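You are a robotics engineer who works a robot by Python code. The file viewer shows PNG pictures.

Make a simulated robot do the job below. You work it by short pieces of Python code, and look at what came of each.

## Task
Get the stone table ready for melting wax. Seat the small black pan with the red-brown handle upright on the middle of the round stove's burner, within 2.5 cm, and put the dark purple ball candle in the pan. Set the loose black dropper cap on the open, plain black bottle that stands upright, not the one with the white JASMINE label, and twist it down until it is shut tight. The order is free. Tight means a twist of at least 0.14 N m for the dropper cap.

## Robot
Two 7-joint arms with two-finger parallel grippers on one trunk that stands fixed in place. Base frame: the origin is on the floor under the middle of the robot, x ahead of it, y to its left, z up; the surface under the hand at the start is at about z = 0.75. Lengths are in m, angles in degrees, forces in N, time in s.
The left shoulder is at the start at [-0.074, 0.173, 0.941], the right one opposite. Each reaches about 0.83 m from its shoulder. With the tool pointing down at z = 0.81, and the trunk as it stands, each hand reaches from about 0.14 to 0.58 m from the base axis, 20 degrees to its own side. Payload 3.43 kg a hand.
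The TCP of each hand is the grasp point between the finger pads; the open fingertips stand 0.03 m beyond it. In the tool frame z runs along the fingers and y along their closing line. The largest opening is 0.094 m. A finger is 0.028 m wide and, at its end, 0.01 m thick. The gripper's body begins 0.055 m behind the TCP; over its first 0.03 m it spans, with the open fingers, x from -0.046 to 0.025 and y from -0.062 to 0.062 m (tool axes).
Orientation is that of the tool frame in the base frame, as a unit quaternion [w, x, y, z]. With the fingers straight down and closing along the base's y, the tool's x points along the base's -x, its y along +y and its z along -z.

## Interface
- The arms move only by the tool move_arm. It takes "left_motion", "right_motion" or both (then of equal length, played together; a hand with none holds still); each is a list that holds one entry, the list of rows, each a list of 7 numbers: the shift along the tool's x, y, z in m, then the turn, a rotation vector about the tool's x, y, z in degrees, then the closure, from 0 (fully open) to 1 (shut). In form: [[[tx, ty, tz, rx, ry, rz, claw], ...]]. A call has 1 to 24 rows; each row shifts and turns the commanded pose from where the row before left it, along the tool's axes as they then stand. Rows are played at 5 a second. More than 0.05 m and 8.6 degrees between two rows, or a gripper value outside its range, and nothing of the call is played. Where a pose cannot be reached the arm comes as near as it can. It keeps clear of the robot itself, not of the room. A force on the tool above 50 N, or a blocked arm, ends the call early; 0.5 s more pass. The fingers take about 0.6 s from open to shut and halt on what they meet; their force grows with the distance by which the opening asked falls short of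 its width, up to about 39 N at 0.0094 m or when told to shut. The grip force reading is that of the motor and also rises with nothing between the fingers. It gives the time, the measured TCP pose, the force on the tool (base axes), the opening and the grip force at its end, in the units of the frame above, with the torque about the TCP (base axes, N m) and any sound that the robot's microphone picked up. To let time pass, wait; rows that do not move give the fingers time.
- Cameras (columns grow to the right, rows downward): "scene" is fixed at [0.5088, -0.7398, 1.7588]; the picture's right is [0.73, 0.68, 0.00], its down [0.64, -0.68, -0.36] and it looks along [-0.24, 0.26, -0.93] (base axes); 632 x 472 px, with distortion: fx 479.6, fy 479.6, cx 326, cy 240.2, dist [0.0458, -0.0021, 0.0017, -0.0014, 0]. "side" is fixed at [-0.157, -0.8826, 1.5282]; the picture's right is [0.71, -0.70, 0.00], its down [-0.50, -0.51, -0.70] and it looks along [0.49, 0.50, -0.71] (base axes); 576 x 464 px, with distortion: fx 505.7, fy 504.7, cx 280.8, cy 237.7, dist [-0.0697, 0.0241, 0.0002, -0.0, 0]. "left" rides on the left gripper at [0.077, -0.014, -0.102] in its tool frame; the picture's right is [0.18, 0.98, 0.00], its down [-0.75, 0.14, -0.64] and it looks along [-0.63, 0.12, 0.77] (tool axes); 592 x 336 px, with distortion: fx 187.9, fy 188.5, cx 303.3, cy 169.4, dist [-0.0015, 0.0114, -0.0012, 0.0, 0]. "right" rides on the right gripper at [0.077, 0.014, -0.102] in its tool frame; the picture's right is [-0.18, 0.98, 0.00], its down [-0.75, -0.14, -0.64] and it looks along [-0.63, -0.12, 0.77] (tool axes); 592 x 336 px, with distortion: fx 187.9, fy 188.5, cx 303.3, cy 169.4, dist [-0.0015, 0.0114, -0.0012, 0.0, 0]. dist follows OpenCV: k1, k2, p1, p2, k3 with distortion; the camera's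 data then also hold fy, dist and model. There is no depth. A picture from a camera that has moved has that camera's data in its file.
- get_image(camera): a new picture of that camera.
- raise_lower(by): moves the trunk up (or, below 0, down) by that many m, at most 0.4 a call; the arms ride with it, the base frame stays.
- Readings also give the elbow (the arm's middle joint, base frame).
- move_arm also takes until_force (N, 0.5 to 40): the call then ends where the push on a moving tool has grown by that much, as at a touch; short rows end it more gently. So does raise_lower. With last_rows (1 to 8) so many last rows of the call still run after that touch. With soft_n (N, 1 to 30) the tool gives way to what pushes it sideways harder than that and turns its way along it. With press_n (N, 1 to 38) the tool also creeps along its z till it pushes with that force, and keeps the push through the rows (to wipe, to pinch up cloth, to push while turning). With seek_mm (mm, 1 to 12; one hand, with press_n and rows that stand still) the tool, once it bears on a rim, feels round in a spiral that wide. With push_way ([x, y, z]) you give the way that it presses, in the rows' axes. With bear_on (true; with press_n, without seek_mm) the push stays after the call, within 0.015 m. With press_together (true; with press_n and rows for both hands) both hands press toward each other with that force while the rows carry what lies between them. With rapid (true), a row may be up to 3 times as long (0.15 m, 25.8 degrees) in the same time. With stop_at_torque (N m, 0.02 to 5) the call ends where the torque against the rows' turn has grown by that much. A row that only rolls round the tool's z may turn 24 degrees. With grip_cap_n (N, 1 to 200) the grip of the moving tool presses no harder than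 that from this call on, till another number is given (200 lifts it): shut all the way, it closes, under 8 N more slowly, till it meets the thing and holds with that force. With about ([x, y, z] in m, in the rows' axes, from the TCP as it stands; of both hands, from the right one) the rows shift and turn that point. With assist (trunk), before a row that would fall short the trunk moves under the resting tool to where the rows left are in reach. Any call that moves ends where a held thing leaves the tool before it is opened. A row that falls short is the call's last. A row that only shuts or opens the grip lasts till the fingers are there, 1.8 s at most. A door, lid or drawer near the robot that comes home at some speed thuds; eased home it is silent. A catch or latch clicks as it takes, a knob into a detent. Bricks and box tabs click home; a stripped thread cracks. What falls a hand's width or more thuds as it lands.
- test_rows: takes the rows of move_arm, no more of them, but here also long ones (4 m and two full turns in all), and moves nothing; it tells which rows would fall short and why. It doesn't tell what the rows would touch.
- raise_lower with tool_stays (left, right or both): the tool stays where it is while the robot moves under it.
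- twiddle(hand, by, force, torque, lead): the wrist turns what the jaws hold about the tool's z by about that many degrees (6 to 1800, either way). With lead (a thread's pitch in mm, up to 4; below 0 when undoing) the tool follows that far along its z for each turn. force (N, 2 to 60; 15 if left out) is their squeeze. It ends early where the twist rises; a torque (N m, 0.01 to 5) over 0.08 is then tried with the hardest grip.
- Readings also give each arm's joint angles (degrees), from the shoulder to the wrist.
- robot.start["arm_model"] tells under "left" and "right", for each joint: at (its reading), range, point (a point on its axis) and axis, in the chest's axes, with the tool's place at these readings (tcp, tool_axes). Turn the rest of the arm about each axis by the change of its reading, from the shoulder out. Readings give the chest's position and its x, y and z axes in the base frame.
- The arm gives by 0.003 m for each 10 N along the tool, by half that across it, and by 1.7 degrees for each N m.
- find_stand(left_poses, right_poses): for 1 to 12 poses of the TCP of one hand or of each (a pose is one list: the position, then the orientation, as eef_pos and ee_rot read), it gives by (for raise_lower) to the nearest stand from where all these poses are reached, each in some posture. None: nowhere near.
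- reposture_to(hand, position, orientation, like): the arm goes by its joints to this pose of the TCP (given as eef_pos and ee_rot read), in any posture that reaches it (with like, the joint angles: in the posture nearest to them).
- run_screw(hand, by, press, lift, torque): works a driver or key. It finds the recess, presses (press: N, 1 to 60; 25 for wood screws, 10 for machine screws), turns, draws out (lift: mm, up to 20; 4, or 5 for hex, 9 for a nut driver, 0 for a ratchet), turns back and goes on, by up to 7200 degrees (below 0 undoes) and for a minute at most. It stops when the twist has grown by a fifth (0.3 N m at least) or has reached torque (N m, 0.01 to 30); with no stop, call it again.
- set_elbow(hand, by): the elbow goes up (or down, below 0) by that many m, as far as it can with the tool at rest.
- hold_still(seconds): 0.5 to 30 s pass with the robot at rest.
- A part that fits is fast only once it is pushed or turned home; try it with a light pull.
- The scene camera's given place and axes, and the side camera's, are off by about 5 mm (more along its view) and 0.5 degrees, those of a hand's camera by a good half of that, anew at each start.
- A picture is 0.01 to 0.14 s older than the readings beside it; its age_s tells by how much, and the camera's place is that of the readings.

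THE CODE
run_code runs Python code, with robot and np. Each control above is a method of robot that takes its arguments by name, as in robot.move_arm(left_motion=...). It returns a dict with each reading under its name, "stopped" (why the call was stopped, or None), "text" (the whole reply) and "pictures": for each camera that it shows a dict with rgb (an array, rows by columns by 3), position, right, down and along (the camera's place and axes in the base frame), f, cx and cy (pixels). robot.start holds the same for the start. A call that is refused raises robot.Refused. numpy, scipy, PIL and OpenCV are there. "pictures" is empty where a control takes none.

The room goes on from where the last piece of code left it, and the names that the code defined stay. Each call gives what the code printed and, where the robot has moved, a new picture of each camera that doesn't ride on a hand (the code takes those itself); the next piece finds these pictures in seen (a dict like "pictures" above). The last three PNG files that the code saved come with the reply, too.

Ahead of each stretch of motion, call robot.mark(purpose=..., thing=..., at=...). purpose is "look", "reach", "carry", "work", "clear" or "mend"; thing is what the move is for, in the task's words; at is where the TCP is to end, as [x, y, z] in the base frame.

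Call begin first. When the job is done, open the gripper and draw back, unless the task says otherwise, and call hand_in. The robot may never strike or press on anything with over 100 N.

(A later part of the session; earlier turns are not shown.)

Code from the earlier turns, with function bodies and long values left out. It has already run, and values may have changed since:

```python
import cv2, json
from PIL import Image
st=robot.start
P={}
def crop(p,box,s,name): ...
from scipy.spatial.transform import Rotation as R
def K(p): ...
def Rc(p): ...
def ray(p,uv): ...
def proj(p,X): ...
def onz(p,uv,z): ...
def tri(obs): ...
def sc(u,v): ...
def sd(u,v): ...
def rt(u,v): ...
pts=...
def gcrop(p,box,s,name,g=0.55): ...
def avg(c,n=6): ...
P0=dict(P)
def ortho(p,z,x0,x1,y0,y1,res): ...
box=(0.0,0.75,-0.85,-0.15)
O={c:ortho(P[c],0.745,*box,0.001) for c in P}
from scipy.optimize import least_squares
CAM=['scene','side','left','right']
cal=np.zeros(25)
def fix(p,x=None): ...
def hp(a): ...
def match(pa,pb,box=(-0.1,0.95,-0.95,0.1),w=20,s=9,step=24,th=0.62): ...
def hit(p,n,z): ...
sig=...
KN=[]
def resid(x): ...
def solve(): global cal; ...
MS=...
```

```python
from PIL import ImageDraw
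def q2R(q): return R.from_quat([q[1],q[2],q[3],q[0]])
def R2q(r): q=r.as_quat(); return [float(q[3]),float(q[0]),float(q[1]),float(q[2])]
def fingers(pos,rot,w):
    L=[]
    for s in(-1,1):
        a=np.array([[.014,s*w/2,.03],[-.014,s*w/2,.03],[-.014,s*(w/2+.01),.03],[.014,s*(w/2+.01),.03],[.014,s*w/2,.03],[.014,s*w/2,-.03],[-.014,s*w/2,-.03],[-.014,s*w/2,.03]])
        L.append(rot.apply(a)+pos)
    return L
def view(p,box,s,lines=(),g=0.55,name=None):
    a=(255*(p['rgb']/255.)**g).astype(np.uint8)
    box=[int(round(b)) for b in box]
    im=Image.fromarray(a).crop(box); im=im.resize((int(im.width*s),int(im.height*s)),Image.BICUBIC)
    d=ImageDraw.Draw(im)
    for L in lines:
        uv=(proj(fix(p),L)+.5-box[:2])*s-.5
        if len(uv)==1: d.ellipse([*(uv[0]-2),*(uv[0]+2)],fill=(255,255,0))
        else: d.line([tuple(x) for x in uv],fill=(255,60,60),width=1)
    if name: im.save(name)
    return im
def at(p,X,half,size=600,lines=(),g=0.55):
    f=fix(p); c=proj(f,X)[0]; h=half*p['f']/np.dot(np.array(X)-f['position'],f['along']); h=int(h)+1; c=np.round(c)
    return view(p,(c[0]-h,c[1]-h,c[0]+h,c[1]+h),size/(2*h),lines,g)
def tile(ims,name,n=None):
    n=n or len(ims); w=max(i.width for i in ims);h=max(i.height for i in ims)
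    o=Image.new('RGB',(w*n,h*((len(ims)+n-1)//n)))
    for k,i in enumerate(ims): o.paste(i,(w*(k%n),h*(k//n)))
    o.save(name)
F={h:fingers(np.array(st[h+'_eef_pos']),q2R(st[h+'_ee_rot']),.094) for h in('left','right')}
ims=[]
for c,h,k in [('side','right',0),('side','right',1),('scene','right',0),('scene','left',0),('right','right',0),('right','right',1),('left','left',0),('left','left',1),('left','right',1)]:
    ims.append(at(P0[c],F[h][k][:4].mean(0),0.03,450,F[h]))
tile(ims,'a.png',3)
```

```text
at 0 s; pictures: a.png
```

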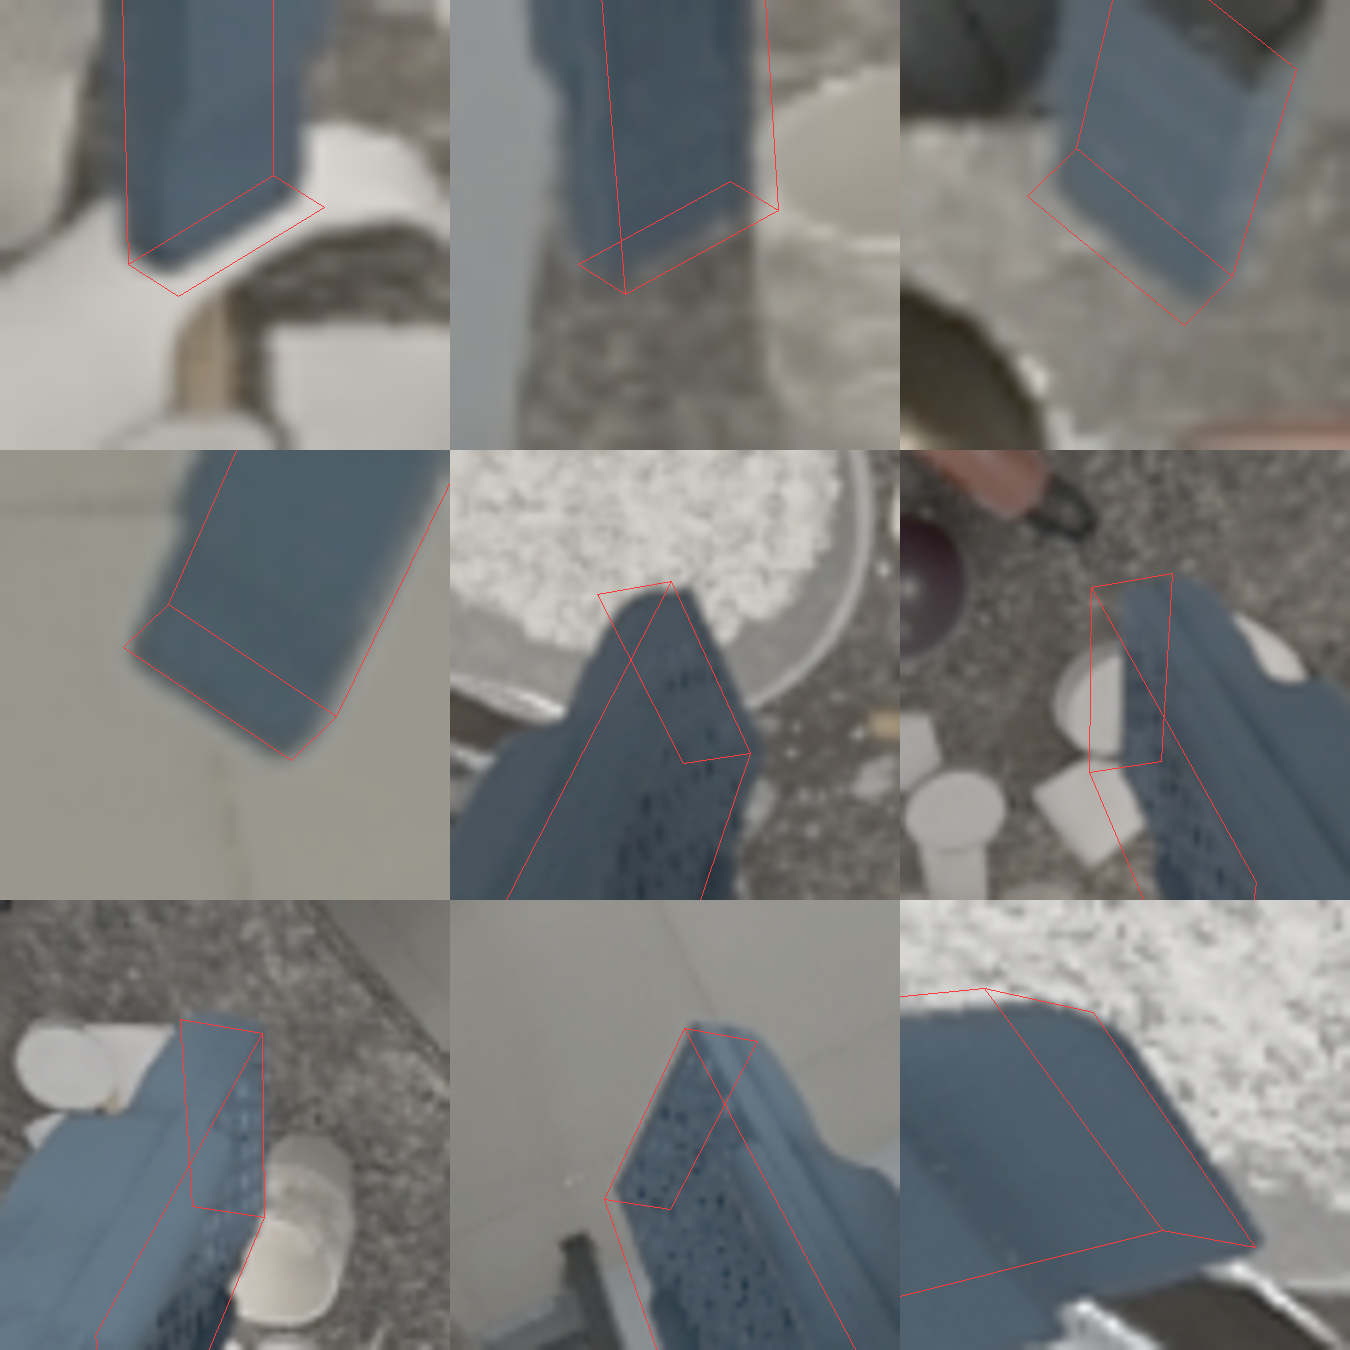

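```python
def unat(p,X,half,size,uv,calx=None):
    f=fix(p,calx); c=proj(f,X)[0]; h=half*p['f']/np.dot(np.array(X)-f['position'],f['along']); h=int(h)+1; c=np.round(c)
    return (np.array(uv)+.5)/(size/(2*h))-.5+c-h
KN=[]
for c,h,k,j,uv,s in [('right','right',0,0,(238,136),.7),('right','right',0,1,(314,297),.7),('right','right',1,0,(224,138),.7),('right','right',1,1,(222,318),.7),
  ('left','left',0,0,(263,124),.7),('left','left',0,1,(265,307),.7),('left','left',1,0,(244,120),.7),('left','left',1,1,(163,292),.7),
  ('side','right',0,0,(120,252),.7),('side','right',1,1,(308,200),.7),('side','right',1,0,(163,283),.7),('scene','right',0,1,(340,272),.7),('scene','left',0,1,(332,268),.9),('left','right',1,2,(365,345),.7)]:
    if c=='left' and h=='right': j=1
    KN.append((P0[c],unat(P0[c],F[h][k][:4].mean(0),.03,450,uv),F[h][k][j],s))
for p,uv,X,s in KN: print(p['name'],proj(fix(p),X)[0]-uv)
KN=KN[:-1]
solve()
for p,uv,X,s in KN: print(p['name'],proj(fix(p),X)[0]-uv)
def fx(o):
    p,uv=o
    for c in CAM:
        if np.allclose(p['position'],P0[c]['position']): return fix(P0[c]),uv
T={}
for k,v in pts.items():
    T[k],e=tri([fx(o) for o in v]); print(k,T[k],e)
```

```text
right [-2.6297 -0.7194]
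right [-2.2064  1.0758]
right [-5.6661 -0.0303]
right [-5.5577  0.7436]
left [-0.1245  1.6591]
left [-0.0939  1.836 ]
left [-1.5799  1.4386]
left [-1.4208  1.2151]
side [0.6491 0.9859]
side [1.5567 0.7889]
side [0.9751 0.8863]
scene [-0.5307  0.3447]
scene [ 0.3097 -0.0909]
left [-13.2519  -1.9196]
scene [-3.2584 -1.6905 -7.5855] [-0.1317  0.2241  0.092 ] [0.9124 0.9122 1.2871]
side [-0.2617  2.6615 -6.2683] [ 0.089  -0.0397 -0.3454] [1.2474 0.5501 1.3465]
left [-2.1828 -0.2078  2.2793] [ 0.2583  0.1024 -0.0285] [0.2837 0.3114 0.5272]
right [-2.1361  0.9241  1.0597] [-0.0746  0.2947 -0.2339] [0.276  0.2657 0.484 ]
z 0.7467483803883916 0.0006586483079187995
scene side 142 0.16; scene right 86 0.23; scene left 45 0.19; side right 74 0.26; side left 44 0.22; 
right [ 0.3794 -0.8693]
right [0.6583 1.0885]
right [-1.5244 -0.7728]
right [-1.7775  0.3144]
left [0.4435 0.1683]
left [0.5322 0.728 ]
left [-0.1801 -0.1827]
left [-0.1435 -0.0164]
side [-0.8666 -0.4669]
side [ 0.1423 -0.3157]
side [-0.3481 -0.2553]
scene [ 0.4586 -1.4915]
scene [ 0.1236 -1.334 ]
ball [ 0.4027 -0.3043  0.7695] [0.0006 0.0006 0.001 ]
handle_near [ 0.3128 -0.3259  0.7843] [0.0012 0.0007 0.001 ]
handle_far [ 0.3766 -0.2612  0.7829] [0.0015 0.0017 0.002 ]
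pan_rim_c [ 0.2679 -0.3675  0.7801] [0.0016 0.0013 0.0027]
stick end [ 0.2469 -0.6626  0.7485] [0.0006 0.0008 0.0006]
stick2 endA [ 0.4997 -0.4472  0.7483] [0.0004 0.0008 0.0005]
stick2 endB [ 0.5217 -0.3357  0.7478] [0.001  0.0014 0.0018]
red lighter [ 0.4225 -0.6559  0.7547] [0.0005 0.0005 0.0001]
orange lighter [ 0.3375 -0.6194  0.7541] [0.0005 0.0005 0.0009]
bottle top [ 0.2428 -0.5475  0.8054] [0.0016 0.0009 0.0013]
cap top [ 0.0988 -0.566   0.7778] [0.0007 0.0007]
burner [ 0.5532 -0.6493  0.7966] [0.0012 0.0012]
prongA [ 0.5368 -0.6387  0.8039] [0.0011 0.0011]
prongB [ 0.5741 -0.6601  0.8014] [0.0004 0.0004]
prongC [ 0.5462 -0.6672  0.8015] [0.0003 0.0003]
prongD [ 0.5662 -0.6325  0.8024] [0.0002 0.0002]
tealight [ 0.4112 -0.3942  0.7611] [0.0009 0.0007 0.0014]
at 0 s; pictures: none, as the robot has not moved
```

```python
def circ(c,r,n=48):
    t=np.linspace(0,2*np.pi,n); return np.array(c)+np.c_[r*np.cos(t),r*np.sin(t),0*t]
def fitcirc(obs,x0):
    obs=[fx(o) if 'fixed' not in o[0] else o for o in obs]
    def f(x): return [np.linalg.norm(onz(p,uv,x[2])[:2]-x[:2])-x[3] for p,uv in obs]
    s=least_squares(f,x0); return s.x,np.abs(s.fun).max()
bowl,e=fitcirc([sc(400,430),sc(565,280),sc(732,440),sc(567,600),sd(300,322),sd(480,196),sd(660,328),sd(485,461),rt(520,160),rt(423,245),rt(683,305)],[.35,-.47,.8,.085]);print('bowl',bowl,e)
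pan,e=fitcirc([sc(509,188),sc(582,119),sc(655,188),sc(582,258),sd(88,325),sd(170,262),sd(250,325),sd(168,393),rt(620,80),rt(680,5),rt(757,100),rt(700,176)],[.27,-.37,.78,.04]);print('pan',pan,e)
stv,e=fitcirc([sc(530,945),sc(640,830),sc(753,945),sc(640,1063),sd(869,290),sd(975,226),sd(1088,315)],[.55,-.65,.78,.05]);print('stove inner',stv,e)
pc=np.mean([T['prong'+k] for k in 'ABCD'],0);print(pc,[np.linalg.norm((T['prong'+k]-pc)[:2]) for k in 'ABCD'])
L=[circ(pan[:3],pan[3]),circ([*pan[:2],.749],.029),np.array([T['handle_near'],T['handle_far']])]
ims=[at(P0[c],[.32,-.33,.77],.11,600,L) for c in('scene','side','right')]
L=[circ(pc,.021),circ(pc,.029),[pc]]
ims+=[at(P0[c],pc,.07,600,L) for c in('scene','side','left')]
tile(ims,'a.png',3)
```

```text
bowl [ 0.363  -0.4882  0.8061  0.0866] 0.0009842739593542704
pan [ 0.2697 -0.3677  0.7809  0.0415] 0.0026080537653699887
stove inner [ 0.5553 -0.6487  0.7965  0.0528] 0.0013579805278058077
[ 0.5558 -0.6496  0.8023] [np.float64(0.021963087144200668), np.float64(0.021074531859318932), np.float64(0.020097629811964602), np.float64(0.020037536062038525)]
at 0 s; pictures: a.png
```

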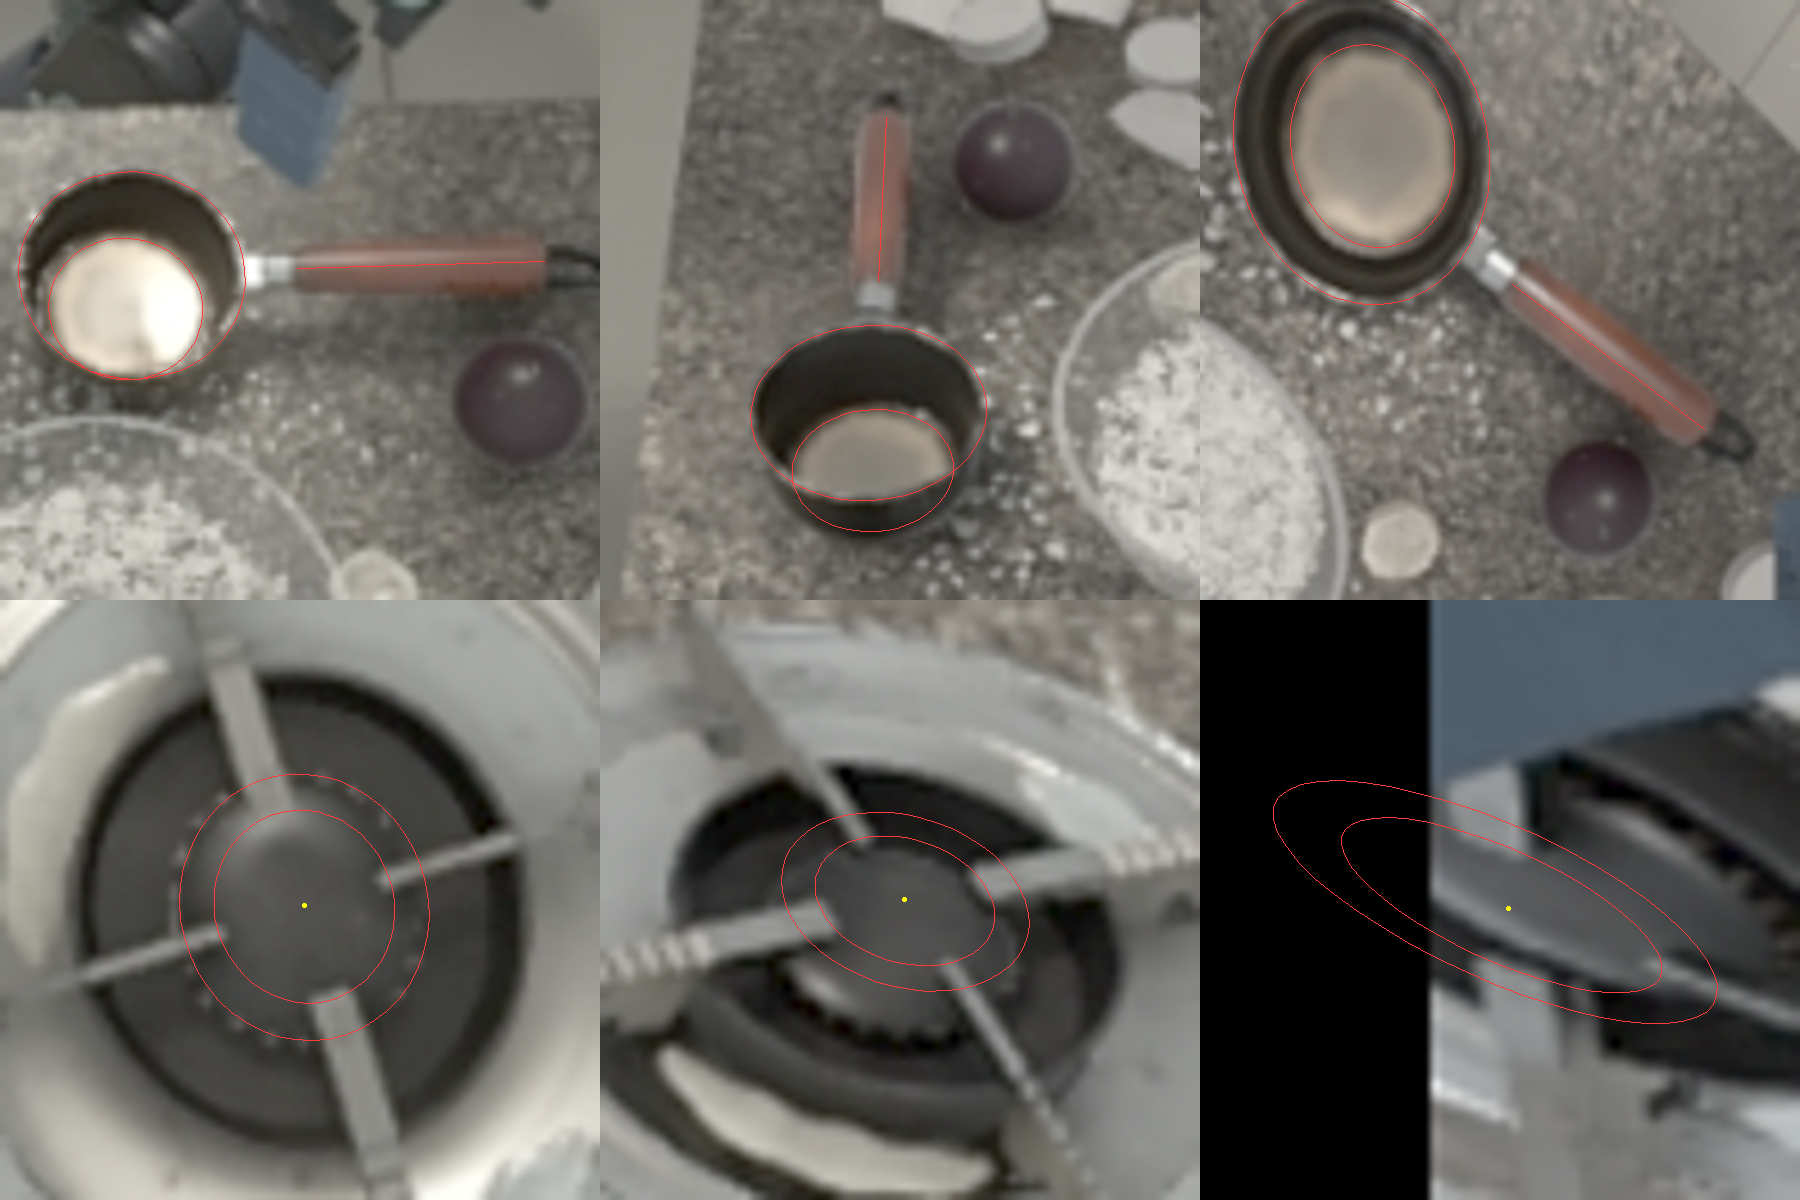

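```python
def ori(head,tilt=0,roll=0):
    # head: heading of the tool's -x when pointing down; tilt: fingers swing toward that heading
    return R.from_euler('z',head,degrees=True)*R.from_euler('y',180-tilt,degrees=True)*R.from_euler('z',roll,degrees=True)
def pose(p,r): return [float(v) for v in p]+R2q(r)
B=np.array([0.243,-0.5475,0.775])
for head in(-30,-45,-55,-65):
    for tilt in(45,60,75,90):
        r=ori(head,tilt); p=B-0.018*r.apply([0,0,1])
        a=robot.find_stand(left_poses=[pose(p,r)])
        print(head,tilt,a['text'][:150])
print(a.keys())
for hh in(60,105,150):
    p=pc+0.085*np.array([np.cos(np.radians(hh)),np.sin(np.radians(hh)),0])+[0,0,.055]
    for tilt in(0,20,40):
        print(hh,tilt,robot.find_stand(right_poses=[pose(p,ori(hh-180,tilt))])['text'][:150])
for tilt in (0,20,40): print('ball',tilt,robot.find_stand(right_poses=[pose(pc+[0,0,.06],ori(-35,tilt))])['text'][:150])
```

```text
-30 45 by: None
-30 60 by: None
-30 75 by: None
-30 90 by: None
-45 45 by: None
-45 60 by: None
-45 75 by: None
-45 90 by: -0.2
-55 45 by: None
-55 60 by: None
-55 75 by: -0.1
-55 90 by: -0.2
-65 45 by: None
-65 60 by: None
-65 75 by: -0.1
-65 90 by: -0.2
dict_keys(['stopped', 'text', 'by', 'pictures'])
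60 0 by: None
60 20 by: None
60 40 by: None
105 0 by: None
105 20 by: None
105 40 by: None
150 0 by: None
150 20 by: None
150 40 by: 0.1
ball 0 by: None
ball 20 by: None
ball 40 by: None
at 0 s; pictures: scene, side
```

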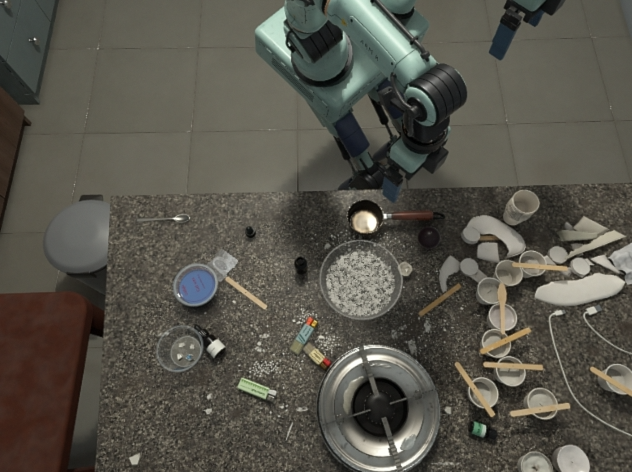

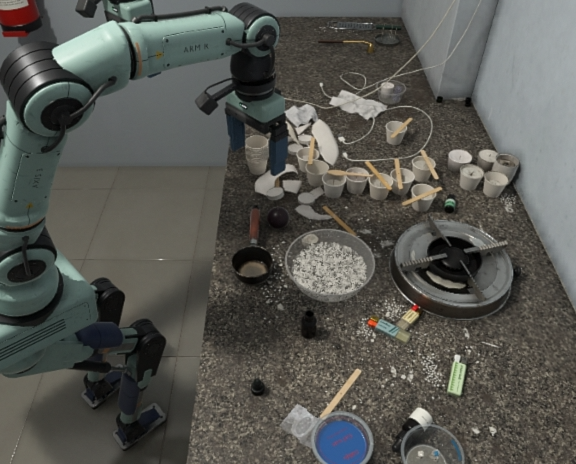

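```python
from scipy.spatial.transform import Slerp
from scipy.interpolate import CubicSpline
AM=st['arm_model']
S=dict(st)
CMD={h:(np.array(st[h+'_eef_pos'],float),q2R(st[h+'_ee_rot'])) for h in('left','right')}
GR={'left':0.,'right':0.}
def fk(h,q,chest=None):
    m=AM[h]; cp,ca=chest or (np.array(S['chest position']),np.array(S['chest axes']))
    Rm=np.eye(3);t=np.zeros(3);pts_=[]
    for i in range(7):
        a=np.array(m['axis'][i]);p=np.array(m['point'][i])
        pts_.append(Rm@p+t)
        Ri=R.from_rotvec(a/np.linalg.norm(a)*np.radians(q[i]-m['at'][i])).as_matrix()
        t=t+Rm@(p-Ri@p);Rm=Rm@Ri
    pts_.append(Rm@np.array(m['tcp'])+t)
    return np.array(pts_)@ca+cp, R.from_matrix(ca.T@Rm@np.array(m['tool_axes']).T)
def ik(h,p,r,q0,chest=None):
    rg=np.array(AM[h]['range']); q0=np.clip(q0,rg[:,0]+1,rg[:,1]-1)
    def f(q):
        a,b=fk(h,q,chest); return np.r_[(a[-1]-p)*1000,np.degrees((b*r.inv()).as_rotvec())*3,(q-q0)*0.01]
    s=least_squares(f,q0,bounds=(rg[:,0],rg[:,1])); return s.x,np.linalg.norm(s.fun[:6])
def rows_of(h,poses,start=None):
    p0,r0=start or CMD[h]; out=[]
    for p,r,g in poses:
        out.append([float(v) for v in np.r_[r0.inv().apply(np.array(p)-p0),np.degrees((r0.inv()*r).as_rotvec()),np.clip(g,0,1)]]); p0,r0=np.array(p),r
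    return out
def path(h,wps,v=0.035,w=7.5,n=None,start=None,g0=None,blend=0.25,ease=True):
    # wps: list of (p,r,g); corners rounded, eased ends
    p0,r0=start or CMD[h]; ps=[np.array(p0)]+[np.array(x[0],float) for x in wps]; rs=[r0]+[x[1] for x in wps]; gs=[GR[h] if g0 is None else g0]+[x[2] for x in wps]
    d=[max(np.linalg.norm(ps[i+1]-ps[i])/v,np.degrees((rs[i].inv()*rs[i+1]).magnitude())/w,1e-3) for i in range(len(wps))]
    t=np.r_[0,np.cumsum(d)]; n=n or int(np.ceil(t[-1]+(1.6 if ease else 0)))
    sp=np.ones(n)
    if ease and n>=4: sp[[0,-1]]=.4; sp[[1,-2]]=.8
    u=np.cumsum(sp)/sp.sum()*t[-1]; u[-1]=t[-1]; sl=Slerp(t,R.concatenate(rs)); ps=np.array(ps); out=[]
    for x in u:
        b=min(blend*4,x,t[-1]-x); xs=np.linspace(x-b,x+b,11)
        out.append((np.array([np.interp(xs,t,ps[:,k]).mean() for k in range(3)]),sl(min(x,t[-1])),float(np.interp(x,t,gs))))
    return out
def show(r,hs=('right',)):
    print('t',r['time_s'],'stopped',r['stopped'])
    for h in hs: print(h,r[h+'_eef_pos'],r[h+'_ee_rot'],'F',r[h+'_ft_force'],'T',r[h+'_torque'],'w',r[h+'_grip_width'],r[h+'_grasp_force'],r[h+'_joint angles'])
    ex=[l for l in r['text'].split('\n') if not l.startswith(('left_','right_','time_s','chest axes','trunk'))]; print(ex)
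def sync(r,hs):
    for h in hs: CMD[h]=(np.array(r[h+'_eef_pos'],float),q2R(r[h+'_ee_rot']))
def play(quiet=False,**kw):
    global S
    hs=[h for h in('left','right') if h in kw]; pa={h:kw.pop(h) for h in hs}; rw={h:rows_of(h,pa[h]) for h in hs}
    r=robot.move_arm(**{h+'_motion':[rw[h]] for h in hs},**kw); S=r
    for h in hs: GR[h]=pa[h][-1][2]; print(h,'err mm',(np.array(r[h+'_eef_pos'])-pa[h][-1][0])*1000,'deg',np.degrees((q2R(r[h+'_ee_rot'])*pa[h][-1][1].inv()).as_rotvec()))
    sync(r,hs)
    if not quiet: show(r,hs)
    return r
def test(**kw):
    r=robot.test_rows(**{h+'_motion':[rows_of(h,kw[h])] for h in kw}); print(r['text']); return r
def cl(w): return 1-w/0.094
ball=T['ball']; panc=np.array([.2697,-.3675]); hd=np.degrees(np.arctan2(*(T['handle_far'][:2]-panc)[::-1])); print(hd)
def uv2(a): return np.array([np.cos(np.radians(a)),np.sin(np.radians(a)),0])
for tilt,dg in[(25,.10),(30,.085),(30,.10),(35,.085),(40,.085)]:
    r1=ori(hd-180,tilt); g1=np.r_[panc,.782]+dg*uv2(hd)-.012*r1.apply([0,0,1])
    r2=ori(-30,tilt); g2=pc+[0,0,.035]+dg*uv2(150)-.012*r2.apply([0,0,1])
    seq=[(ball+[0,0,.1],ori(-46),0),(ball+[0,0,.022],ori(-46),0),(ball+[0,0,.1],ori(-46),0),(np.r_[panc,.87],ori(-100),0),(np.r_[panc,.795],ori(-100),0),(np.r_[panc,.87],ori(-100),0),(g1+[0,0,.06],r1,0),(g1,r1,0),(g1+[0,0,.1],r1,0),(g2+[0,0,.04],r2,0),(g2,r2,0)]
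    print(tilt,dg); r=test(right=seq)
    q=np.array(S['right_joint angles'])
    for k,(p,r_,g) in enumerate(seq):
        q,e=ik('right',p,r_,q)
        if k in(7,9,10): print(k,q.round(0),round(e,2))
```

```text
44.85672221194786
25 0.1
every row is in reach
7 [-13.  32. -21.  91. -30.  67. 147.] 0.0
9 [ 37.  42.  12.  33. -18.  61.  -4.] 0.01
10 [ 39.  42.  12.  40. -18.  54.  -3.] 0.0
30 0.085
every row is in reach
7 [-13.  33. -22.  91. -32.  70. 148.] 0.0
9 [ 39.  41.  15.  37. -20.  54.  -3.] 0.01
10 [ 40.  42.  14.  42. -21.  47.  -2.] 0.0
30 0.1
every row is in reach
7 [-14.  35. -22.  89. -31.  71. 147.] 0.0
9 [ 41.  36.  16.  47. -21.  49.  -1.] 0.01
10 [ 42.  37.  15.  52. -21.  43.  -0.] 0.0
35 0.085
every row is in reach
7 [-15.  36. -23.  89. -33.  74. 148.] 0.0
9 [ 43.  36.  20.  49. -25.  43.   1.] 0.01
10 [ 44.  38.  19.  53. -25.  37.   2.] 0.0
40 0.085
every row is in reach
7 [-16.  40. -25.  86. -33.  78. 148.] 0.0
9 [ 48.  33.  25.  58. -31.  33.   6.] 0.01
10 [ 48.  36.  23.  61. -32.  28.   7.] 0.0
at 0 s; pictures: scene, side
```

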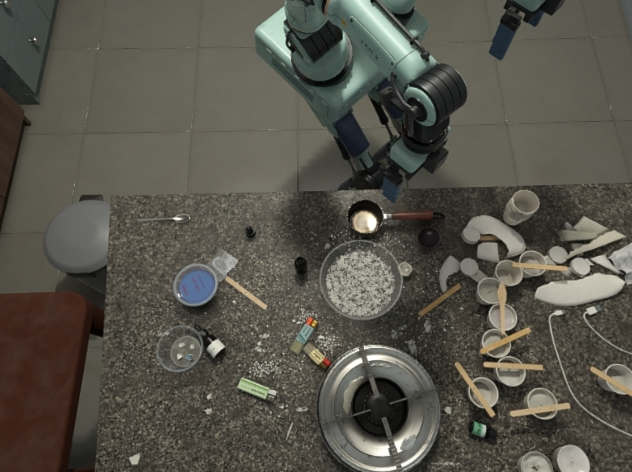

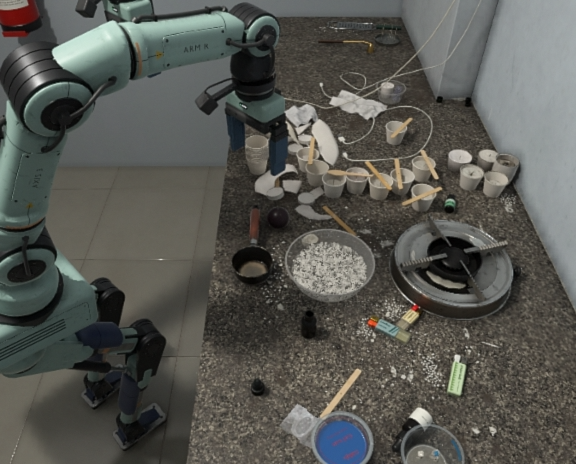

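```python
robot.mark(purpose='reach',thing='dark purple ball candle',at=[0.403,-0.304,0.794])
rb=ori(-50)
r=play(right=path('right',[(ball+[0,0,.12],rb,cl(.07)),(ball+[0,0,.08],rb,cl(.07))]))
def snap(c,n=4):
    p=avg(c,n); p['name']=c
    if c in('left','right'): p['tcp']=np.array(S[c+'_eef_pos']); p['rot']=q2R(S[c+'_ee_rot']); p['w']=S[c+'_grip_width']
    return p
H1=snap('right')
for c in('scene','side'):
    m=match(P0[c],H1)
    if m: MS.append(m)
solve()
def cur(h): return fingers(np.array(S[h+'_eef_pos']),q2R(S[h+'_ee_rot']),S[h+'_grip_width'])
def sph(p,c,r):
    d=c-fix(p)['position'];D=np.linalg.norm(d);d/=D;a=np.cross(d,[0,0,1.]);a/=np.linalg.norm(a);b=np.cross(d,a);t=np.linspace(0,2*np.pi,48)
    return c+r/np.sqrt(1-(r/D)**2)*(np.outer(np.cos(t),a)+np.outer(np.sin(t),b))
ball=tri([fx(o) for o in pts['ball']])[0];print(ball)
view(H1,(130,20,480,250),4,cur('right')+[sph(H1,ball,.0235)],name='a.png')
```

```text
right err mm [0.1683 0.2041 1.9102] deg [0.0484 0.1038 0.0977]
t 2.5 stopped None
right [0.4029, -0.3041, 0.8514] [-0.001, 0.422, 0.907, 0.0] F [-0.6, -0.2, -0.9] T [-0.03, 0.01, -0.03] w 0.0701 0.1 [4.6, 23.0, -3.4, 84.1, -19.3, 61.2, 48.2]
["right joints allow a turn about the tool's z of: [170.0, -240.0]", 'chest position: [-0.1026, 0.0009, 0.9465]']
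scene [ 0.2686 -3.6016 -1.5335] [-0.1076  0.3078  0.2561] [0.6415 0.7696 0.605 ]
side [0.7075 0.6492 0.701 ] [ 0.0827  0.0739 -0.2128] [1.0122 0.411  0.589 ]
left [-3.0516 -0.2448  3.0265] [0.1608 0.0306 0.1151] [0.2188 0.306  0.4887]
right [-1.257   0.9075  1.7345] [-0.0669  0.187  -0.0875] [0.2135 0.2442 0.3437]
z 0.7491840069910912 0.00038858025277281664
scene side 142 0.15; scene right 86 0.31; scene left 45 0.26; side right 74 0.3; side left 44 0.29; scene right 36 0.3; side right 23 0.33; 
[ 0.402  -0.3032  0.7718]
at 2 s; pictures: scene, side, a.png
```

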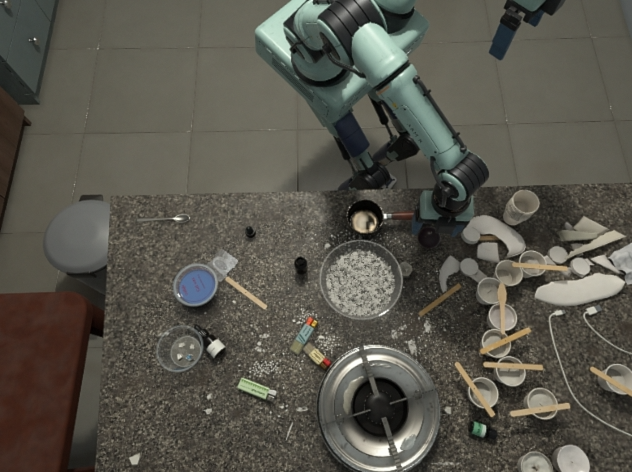

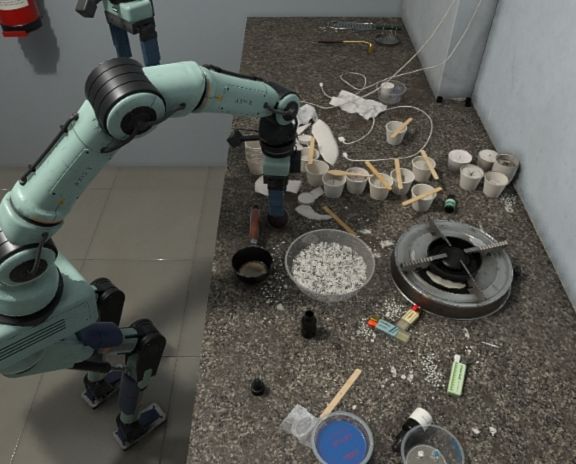

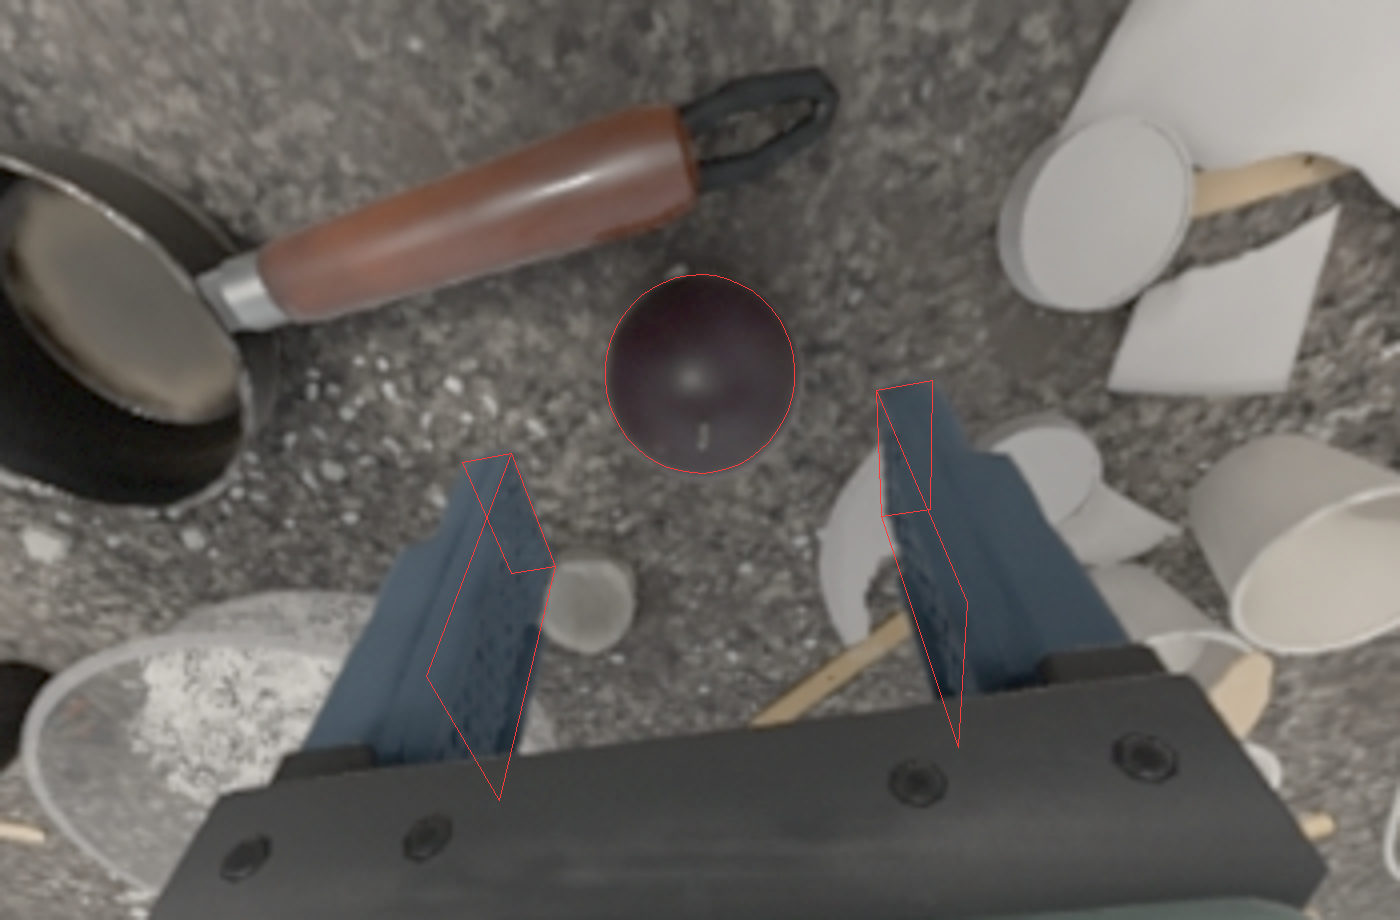

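```python
g=np.array([ball[0],ball[1],0.796])
pa=path('right',[(g,rb,cl(.064))],v=0.02)
pa+=[(g,rb,1.0)]
r=play(right=pa,grip_cap_n=12)
H2=snap('right')
def px(p,box,s,u,v):
    f=fix(p); f['fixed']=1; return (f,(box[0]+(u+.5)/s-.5,box[1]+(v+.5)/s-.5))
b=(130,20)
pan,e=fitcirc([sc(511,188),sc(582,121),sc(653,188),sd(90,325),sd(170,264),sd(248,325),sd(168,391),rt(622,80),rt(680,7),rt(755,100),rt(700,173)]+[px(H1,b,4,*x) for x in[(10,160),(100,205),(170,258),(248,430),(215,480),(150,507),(60,498)]],[.27,-.37,.78,.04]);print('pan',pan,e)
L=[circ(pan[:3],pan[3]),circ([*pan[:2],.752],.029)]
tile([at(p,pan[:3],.06,600,L) for p in(P0['scene'],P0['side'],P0['right'],H1,H2)]+[at(H2,ball,.06,600,cur('right'))],'a.png',3)
```

```text
right err mm [-0.0305 -0.1904 -2.5   ] deg [-0.007   0.256   0.0977]
t 5.4 stopped None
right [0.402, -0.3034, 0.7935] [-0.002, 0.422, 0.907, -0.001] F [0.3, 0.3, -0.1] T [-0.02, 0.0, 0.0] w 0.0486 11.3 [5.9, 27.5, -4.4, 87.3, -19.8, 53.2, 48.8]
["right joints allow a turn about the tool's z of: [180.0, -240.0]", 'chest position: [-0.1027, 0.0009, 0.9465]']
pan [ 0.2696 -0.3667  0.7843  0.04  ] 0.002508568470615563
at 5 s; pictures: scene, side, a.png
```

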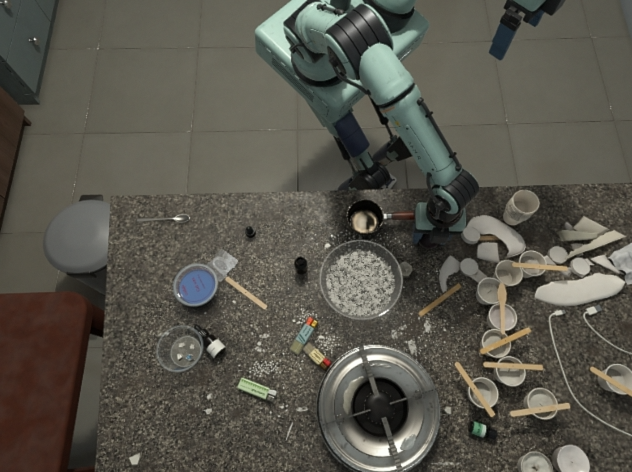

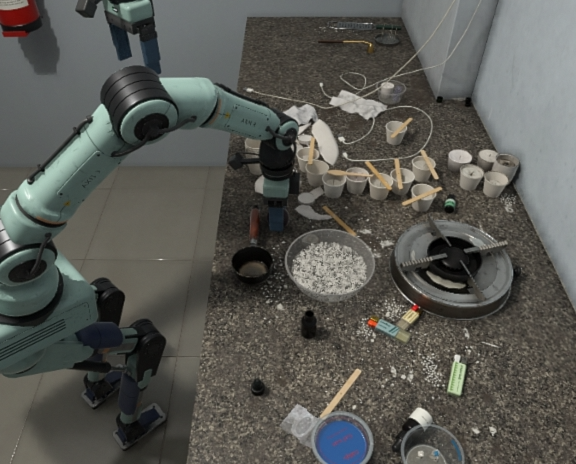

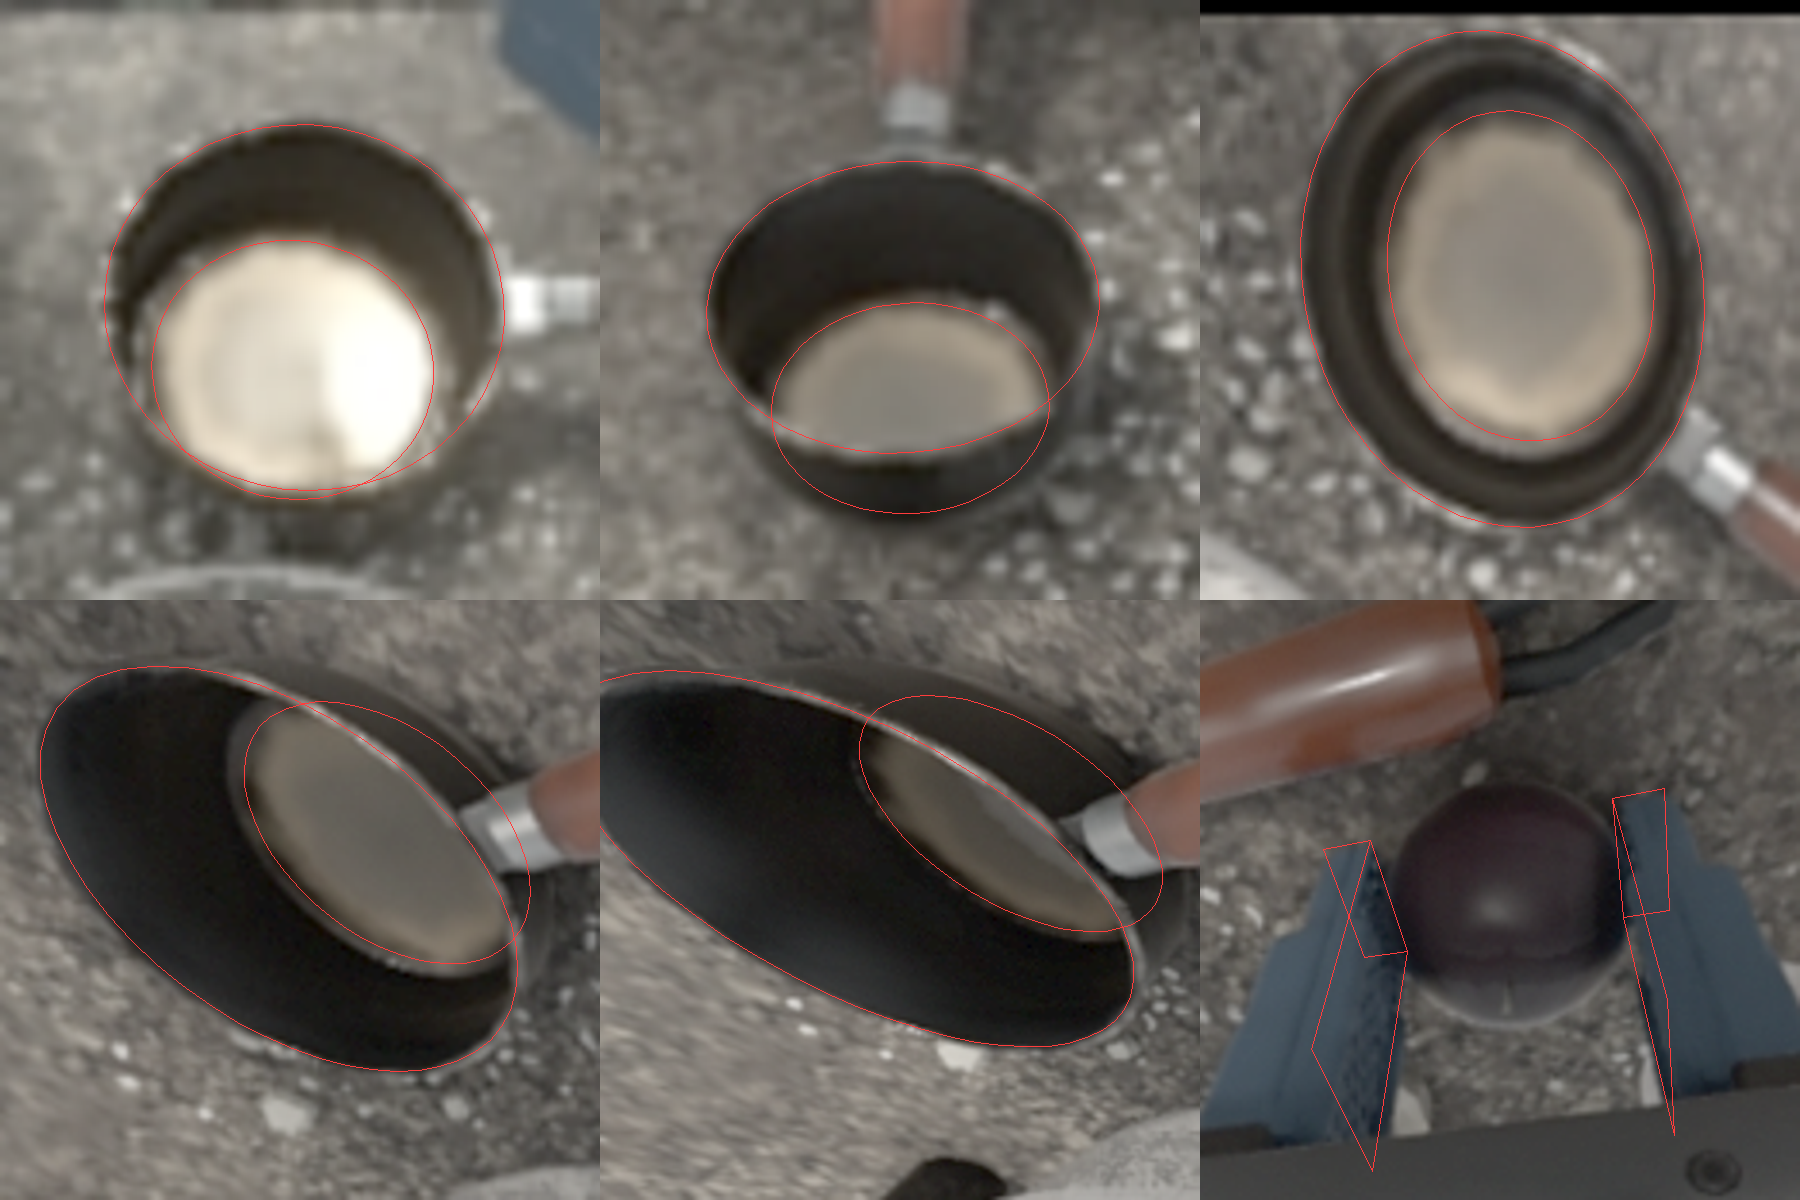

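```python
CMD['right']=(g-np.array([.00017,.0002,.0019]),rb)
def play(quiet=False,**kw):
    global S
    hs=[h for h in('left','right') if h in kw]; pa={h:kw.pop(h) for h in hs}; rw={h:rows_of(h,pa[h]) for h in hs}
    r=robot.move_arm(**{h+'_motion':[rw[h]] for h in hs},**kw); S=r
    for h in hs:
        GR[h]=pa[h][-1][2]; CMD[h]=(np.array(pa[h][-1][0]),pa[h][-1][1])
        print(h,'err mm',(np.array(r[h+'_eef_pos'])-pa[h][-1][0])*1000,'deg',np.degrees((q2R(r[h+'_ee_rot'])*pa[h][-1][1].inv()).as_rotvec()))
    if r['stopped'] or 'press_n' in kw or 'soft_n' in kw: sync(r,hs)
    if not quiet: show(r,hs)
    return r
panc=np.array([.2699,-.3672])
robot.mark(purpose='carry',thing='dark purple ball candle',at=[0.270,-0.367,0.803])
rp=ori(-110)
pa=path('right',[(g+[0,0,.062],ori(-56),1),(np.r_[panc,.858]+[.015,.007,0],ori(-106),1),(np.r_[panc,.838],rp,1)],v=.028)
r=play(right=pa)
H3=snap('right')
L=[circ(pan[:3],pan[3]),circ([*pan[:2],.752],.029)]+cur('right')
view(H3,(130,20,480,250),4,L,name='a.png')
view(H3,(0,0,592,336),2.5,name='b.png')
```

```text
right err mm [0.7 1.5 0.9] deg [-0.1596  0.0281 -0.2038]
t 8.3 stopped None
right [0.2706, -0.3657, 0.8389] [0.001, 0.82, 0.572, -0.001] F [0.0, -0.7, -0.3] T [0.0, 0.0, 0.03] w 0.0485 11.6 [5.3, 5.0, -17.1, 111.5, -17.5, 47.6, 96.2]
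["right joints allow a turn about the tool's z of: [80.0, -270.0]", 'chest position: [-0.1027, 0.0009, 0.9465]']
at 8 s; pictures: scene, side, a.png, b.png
```

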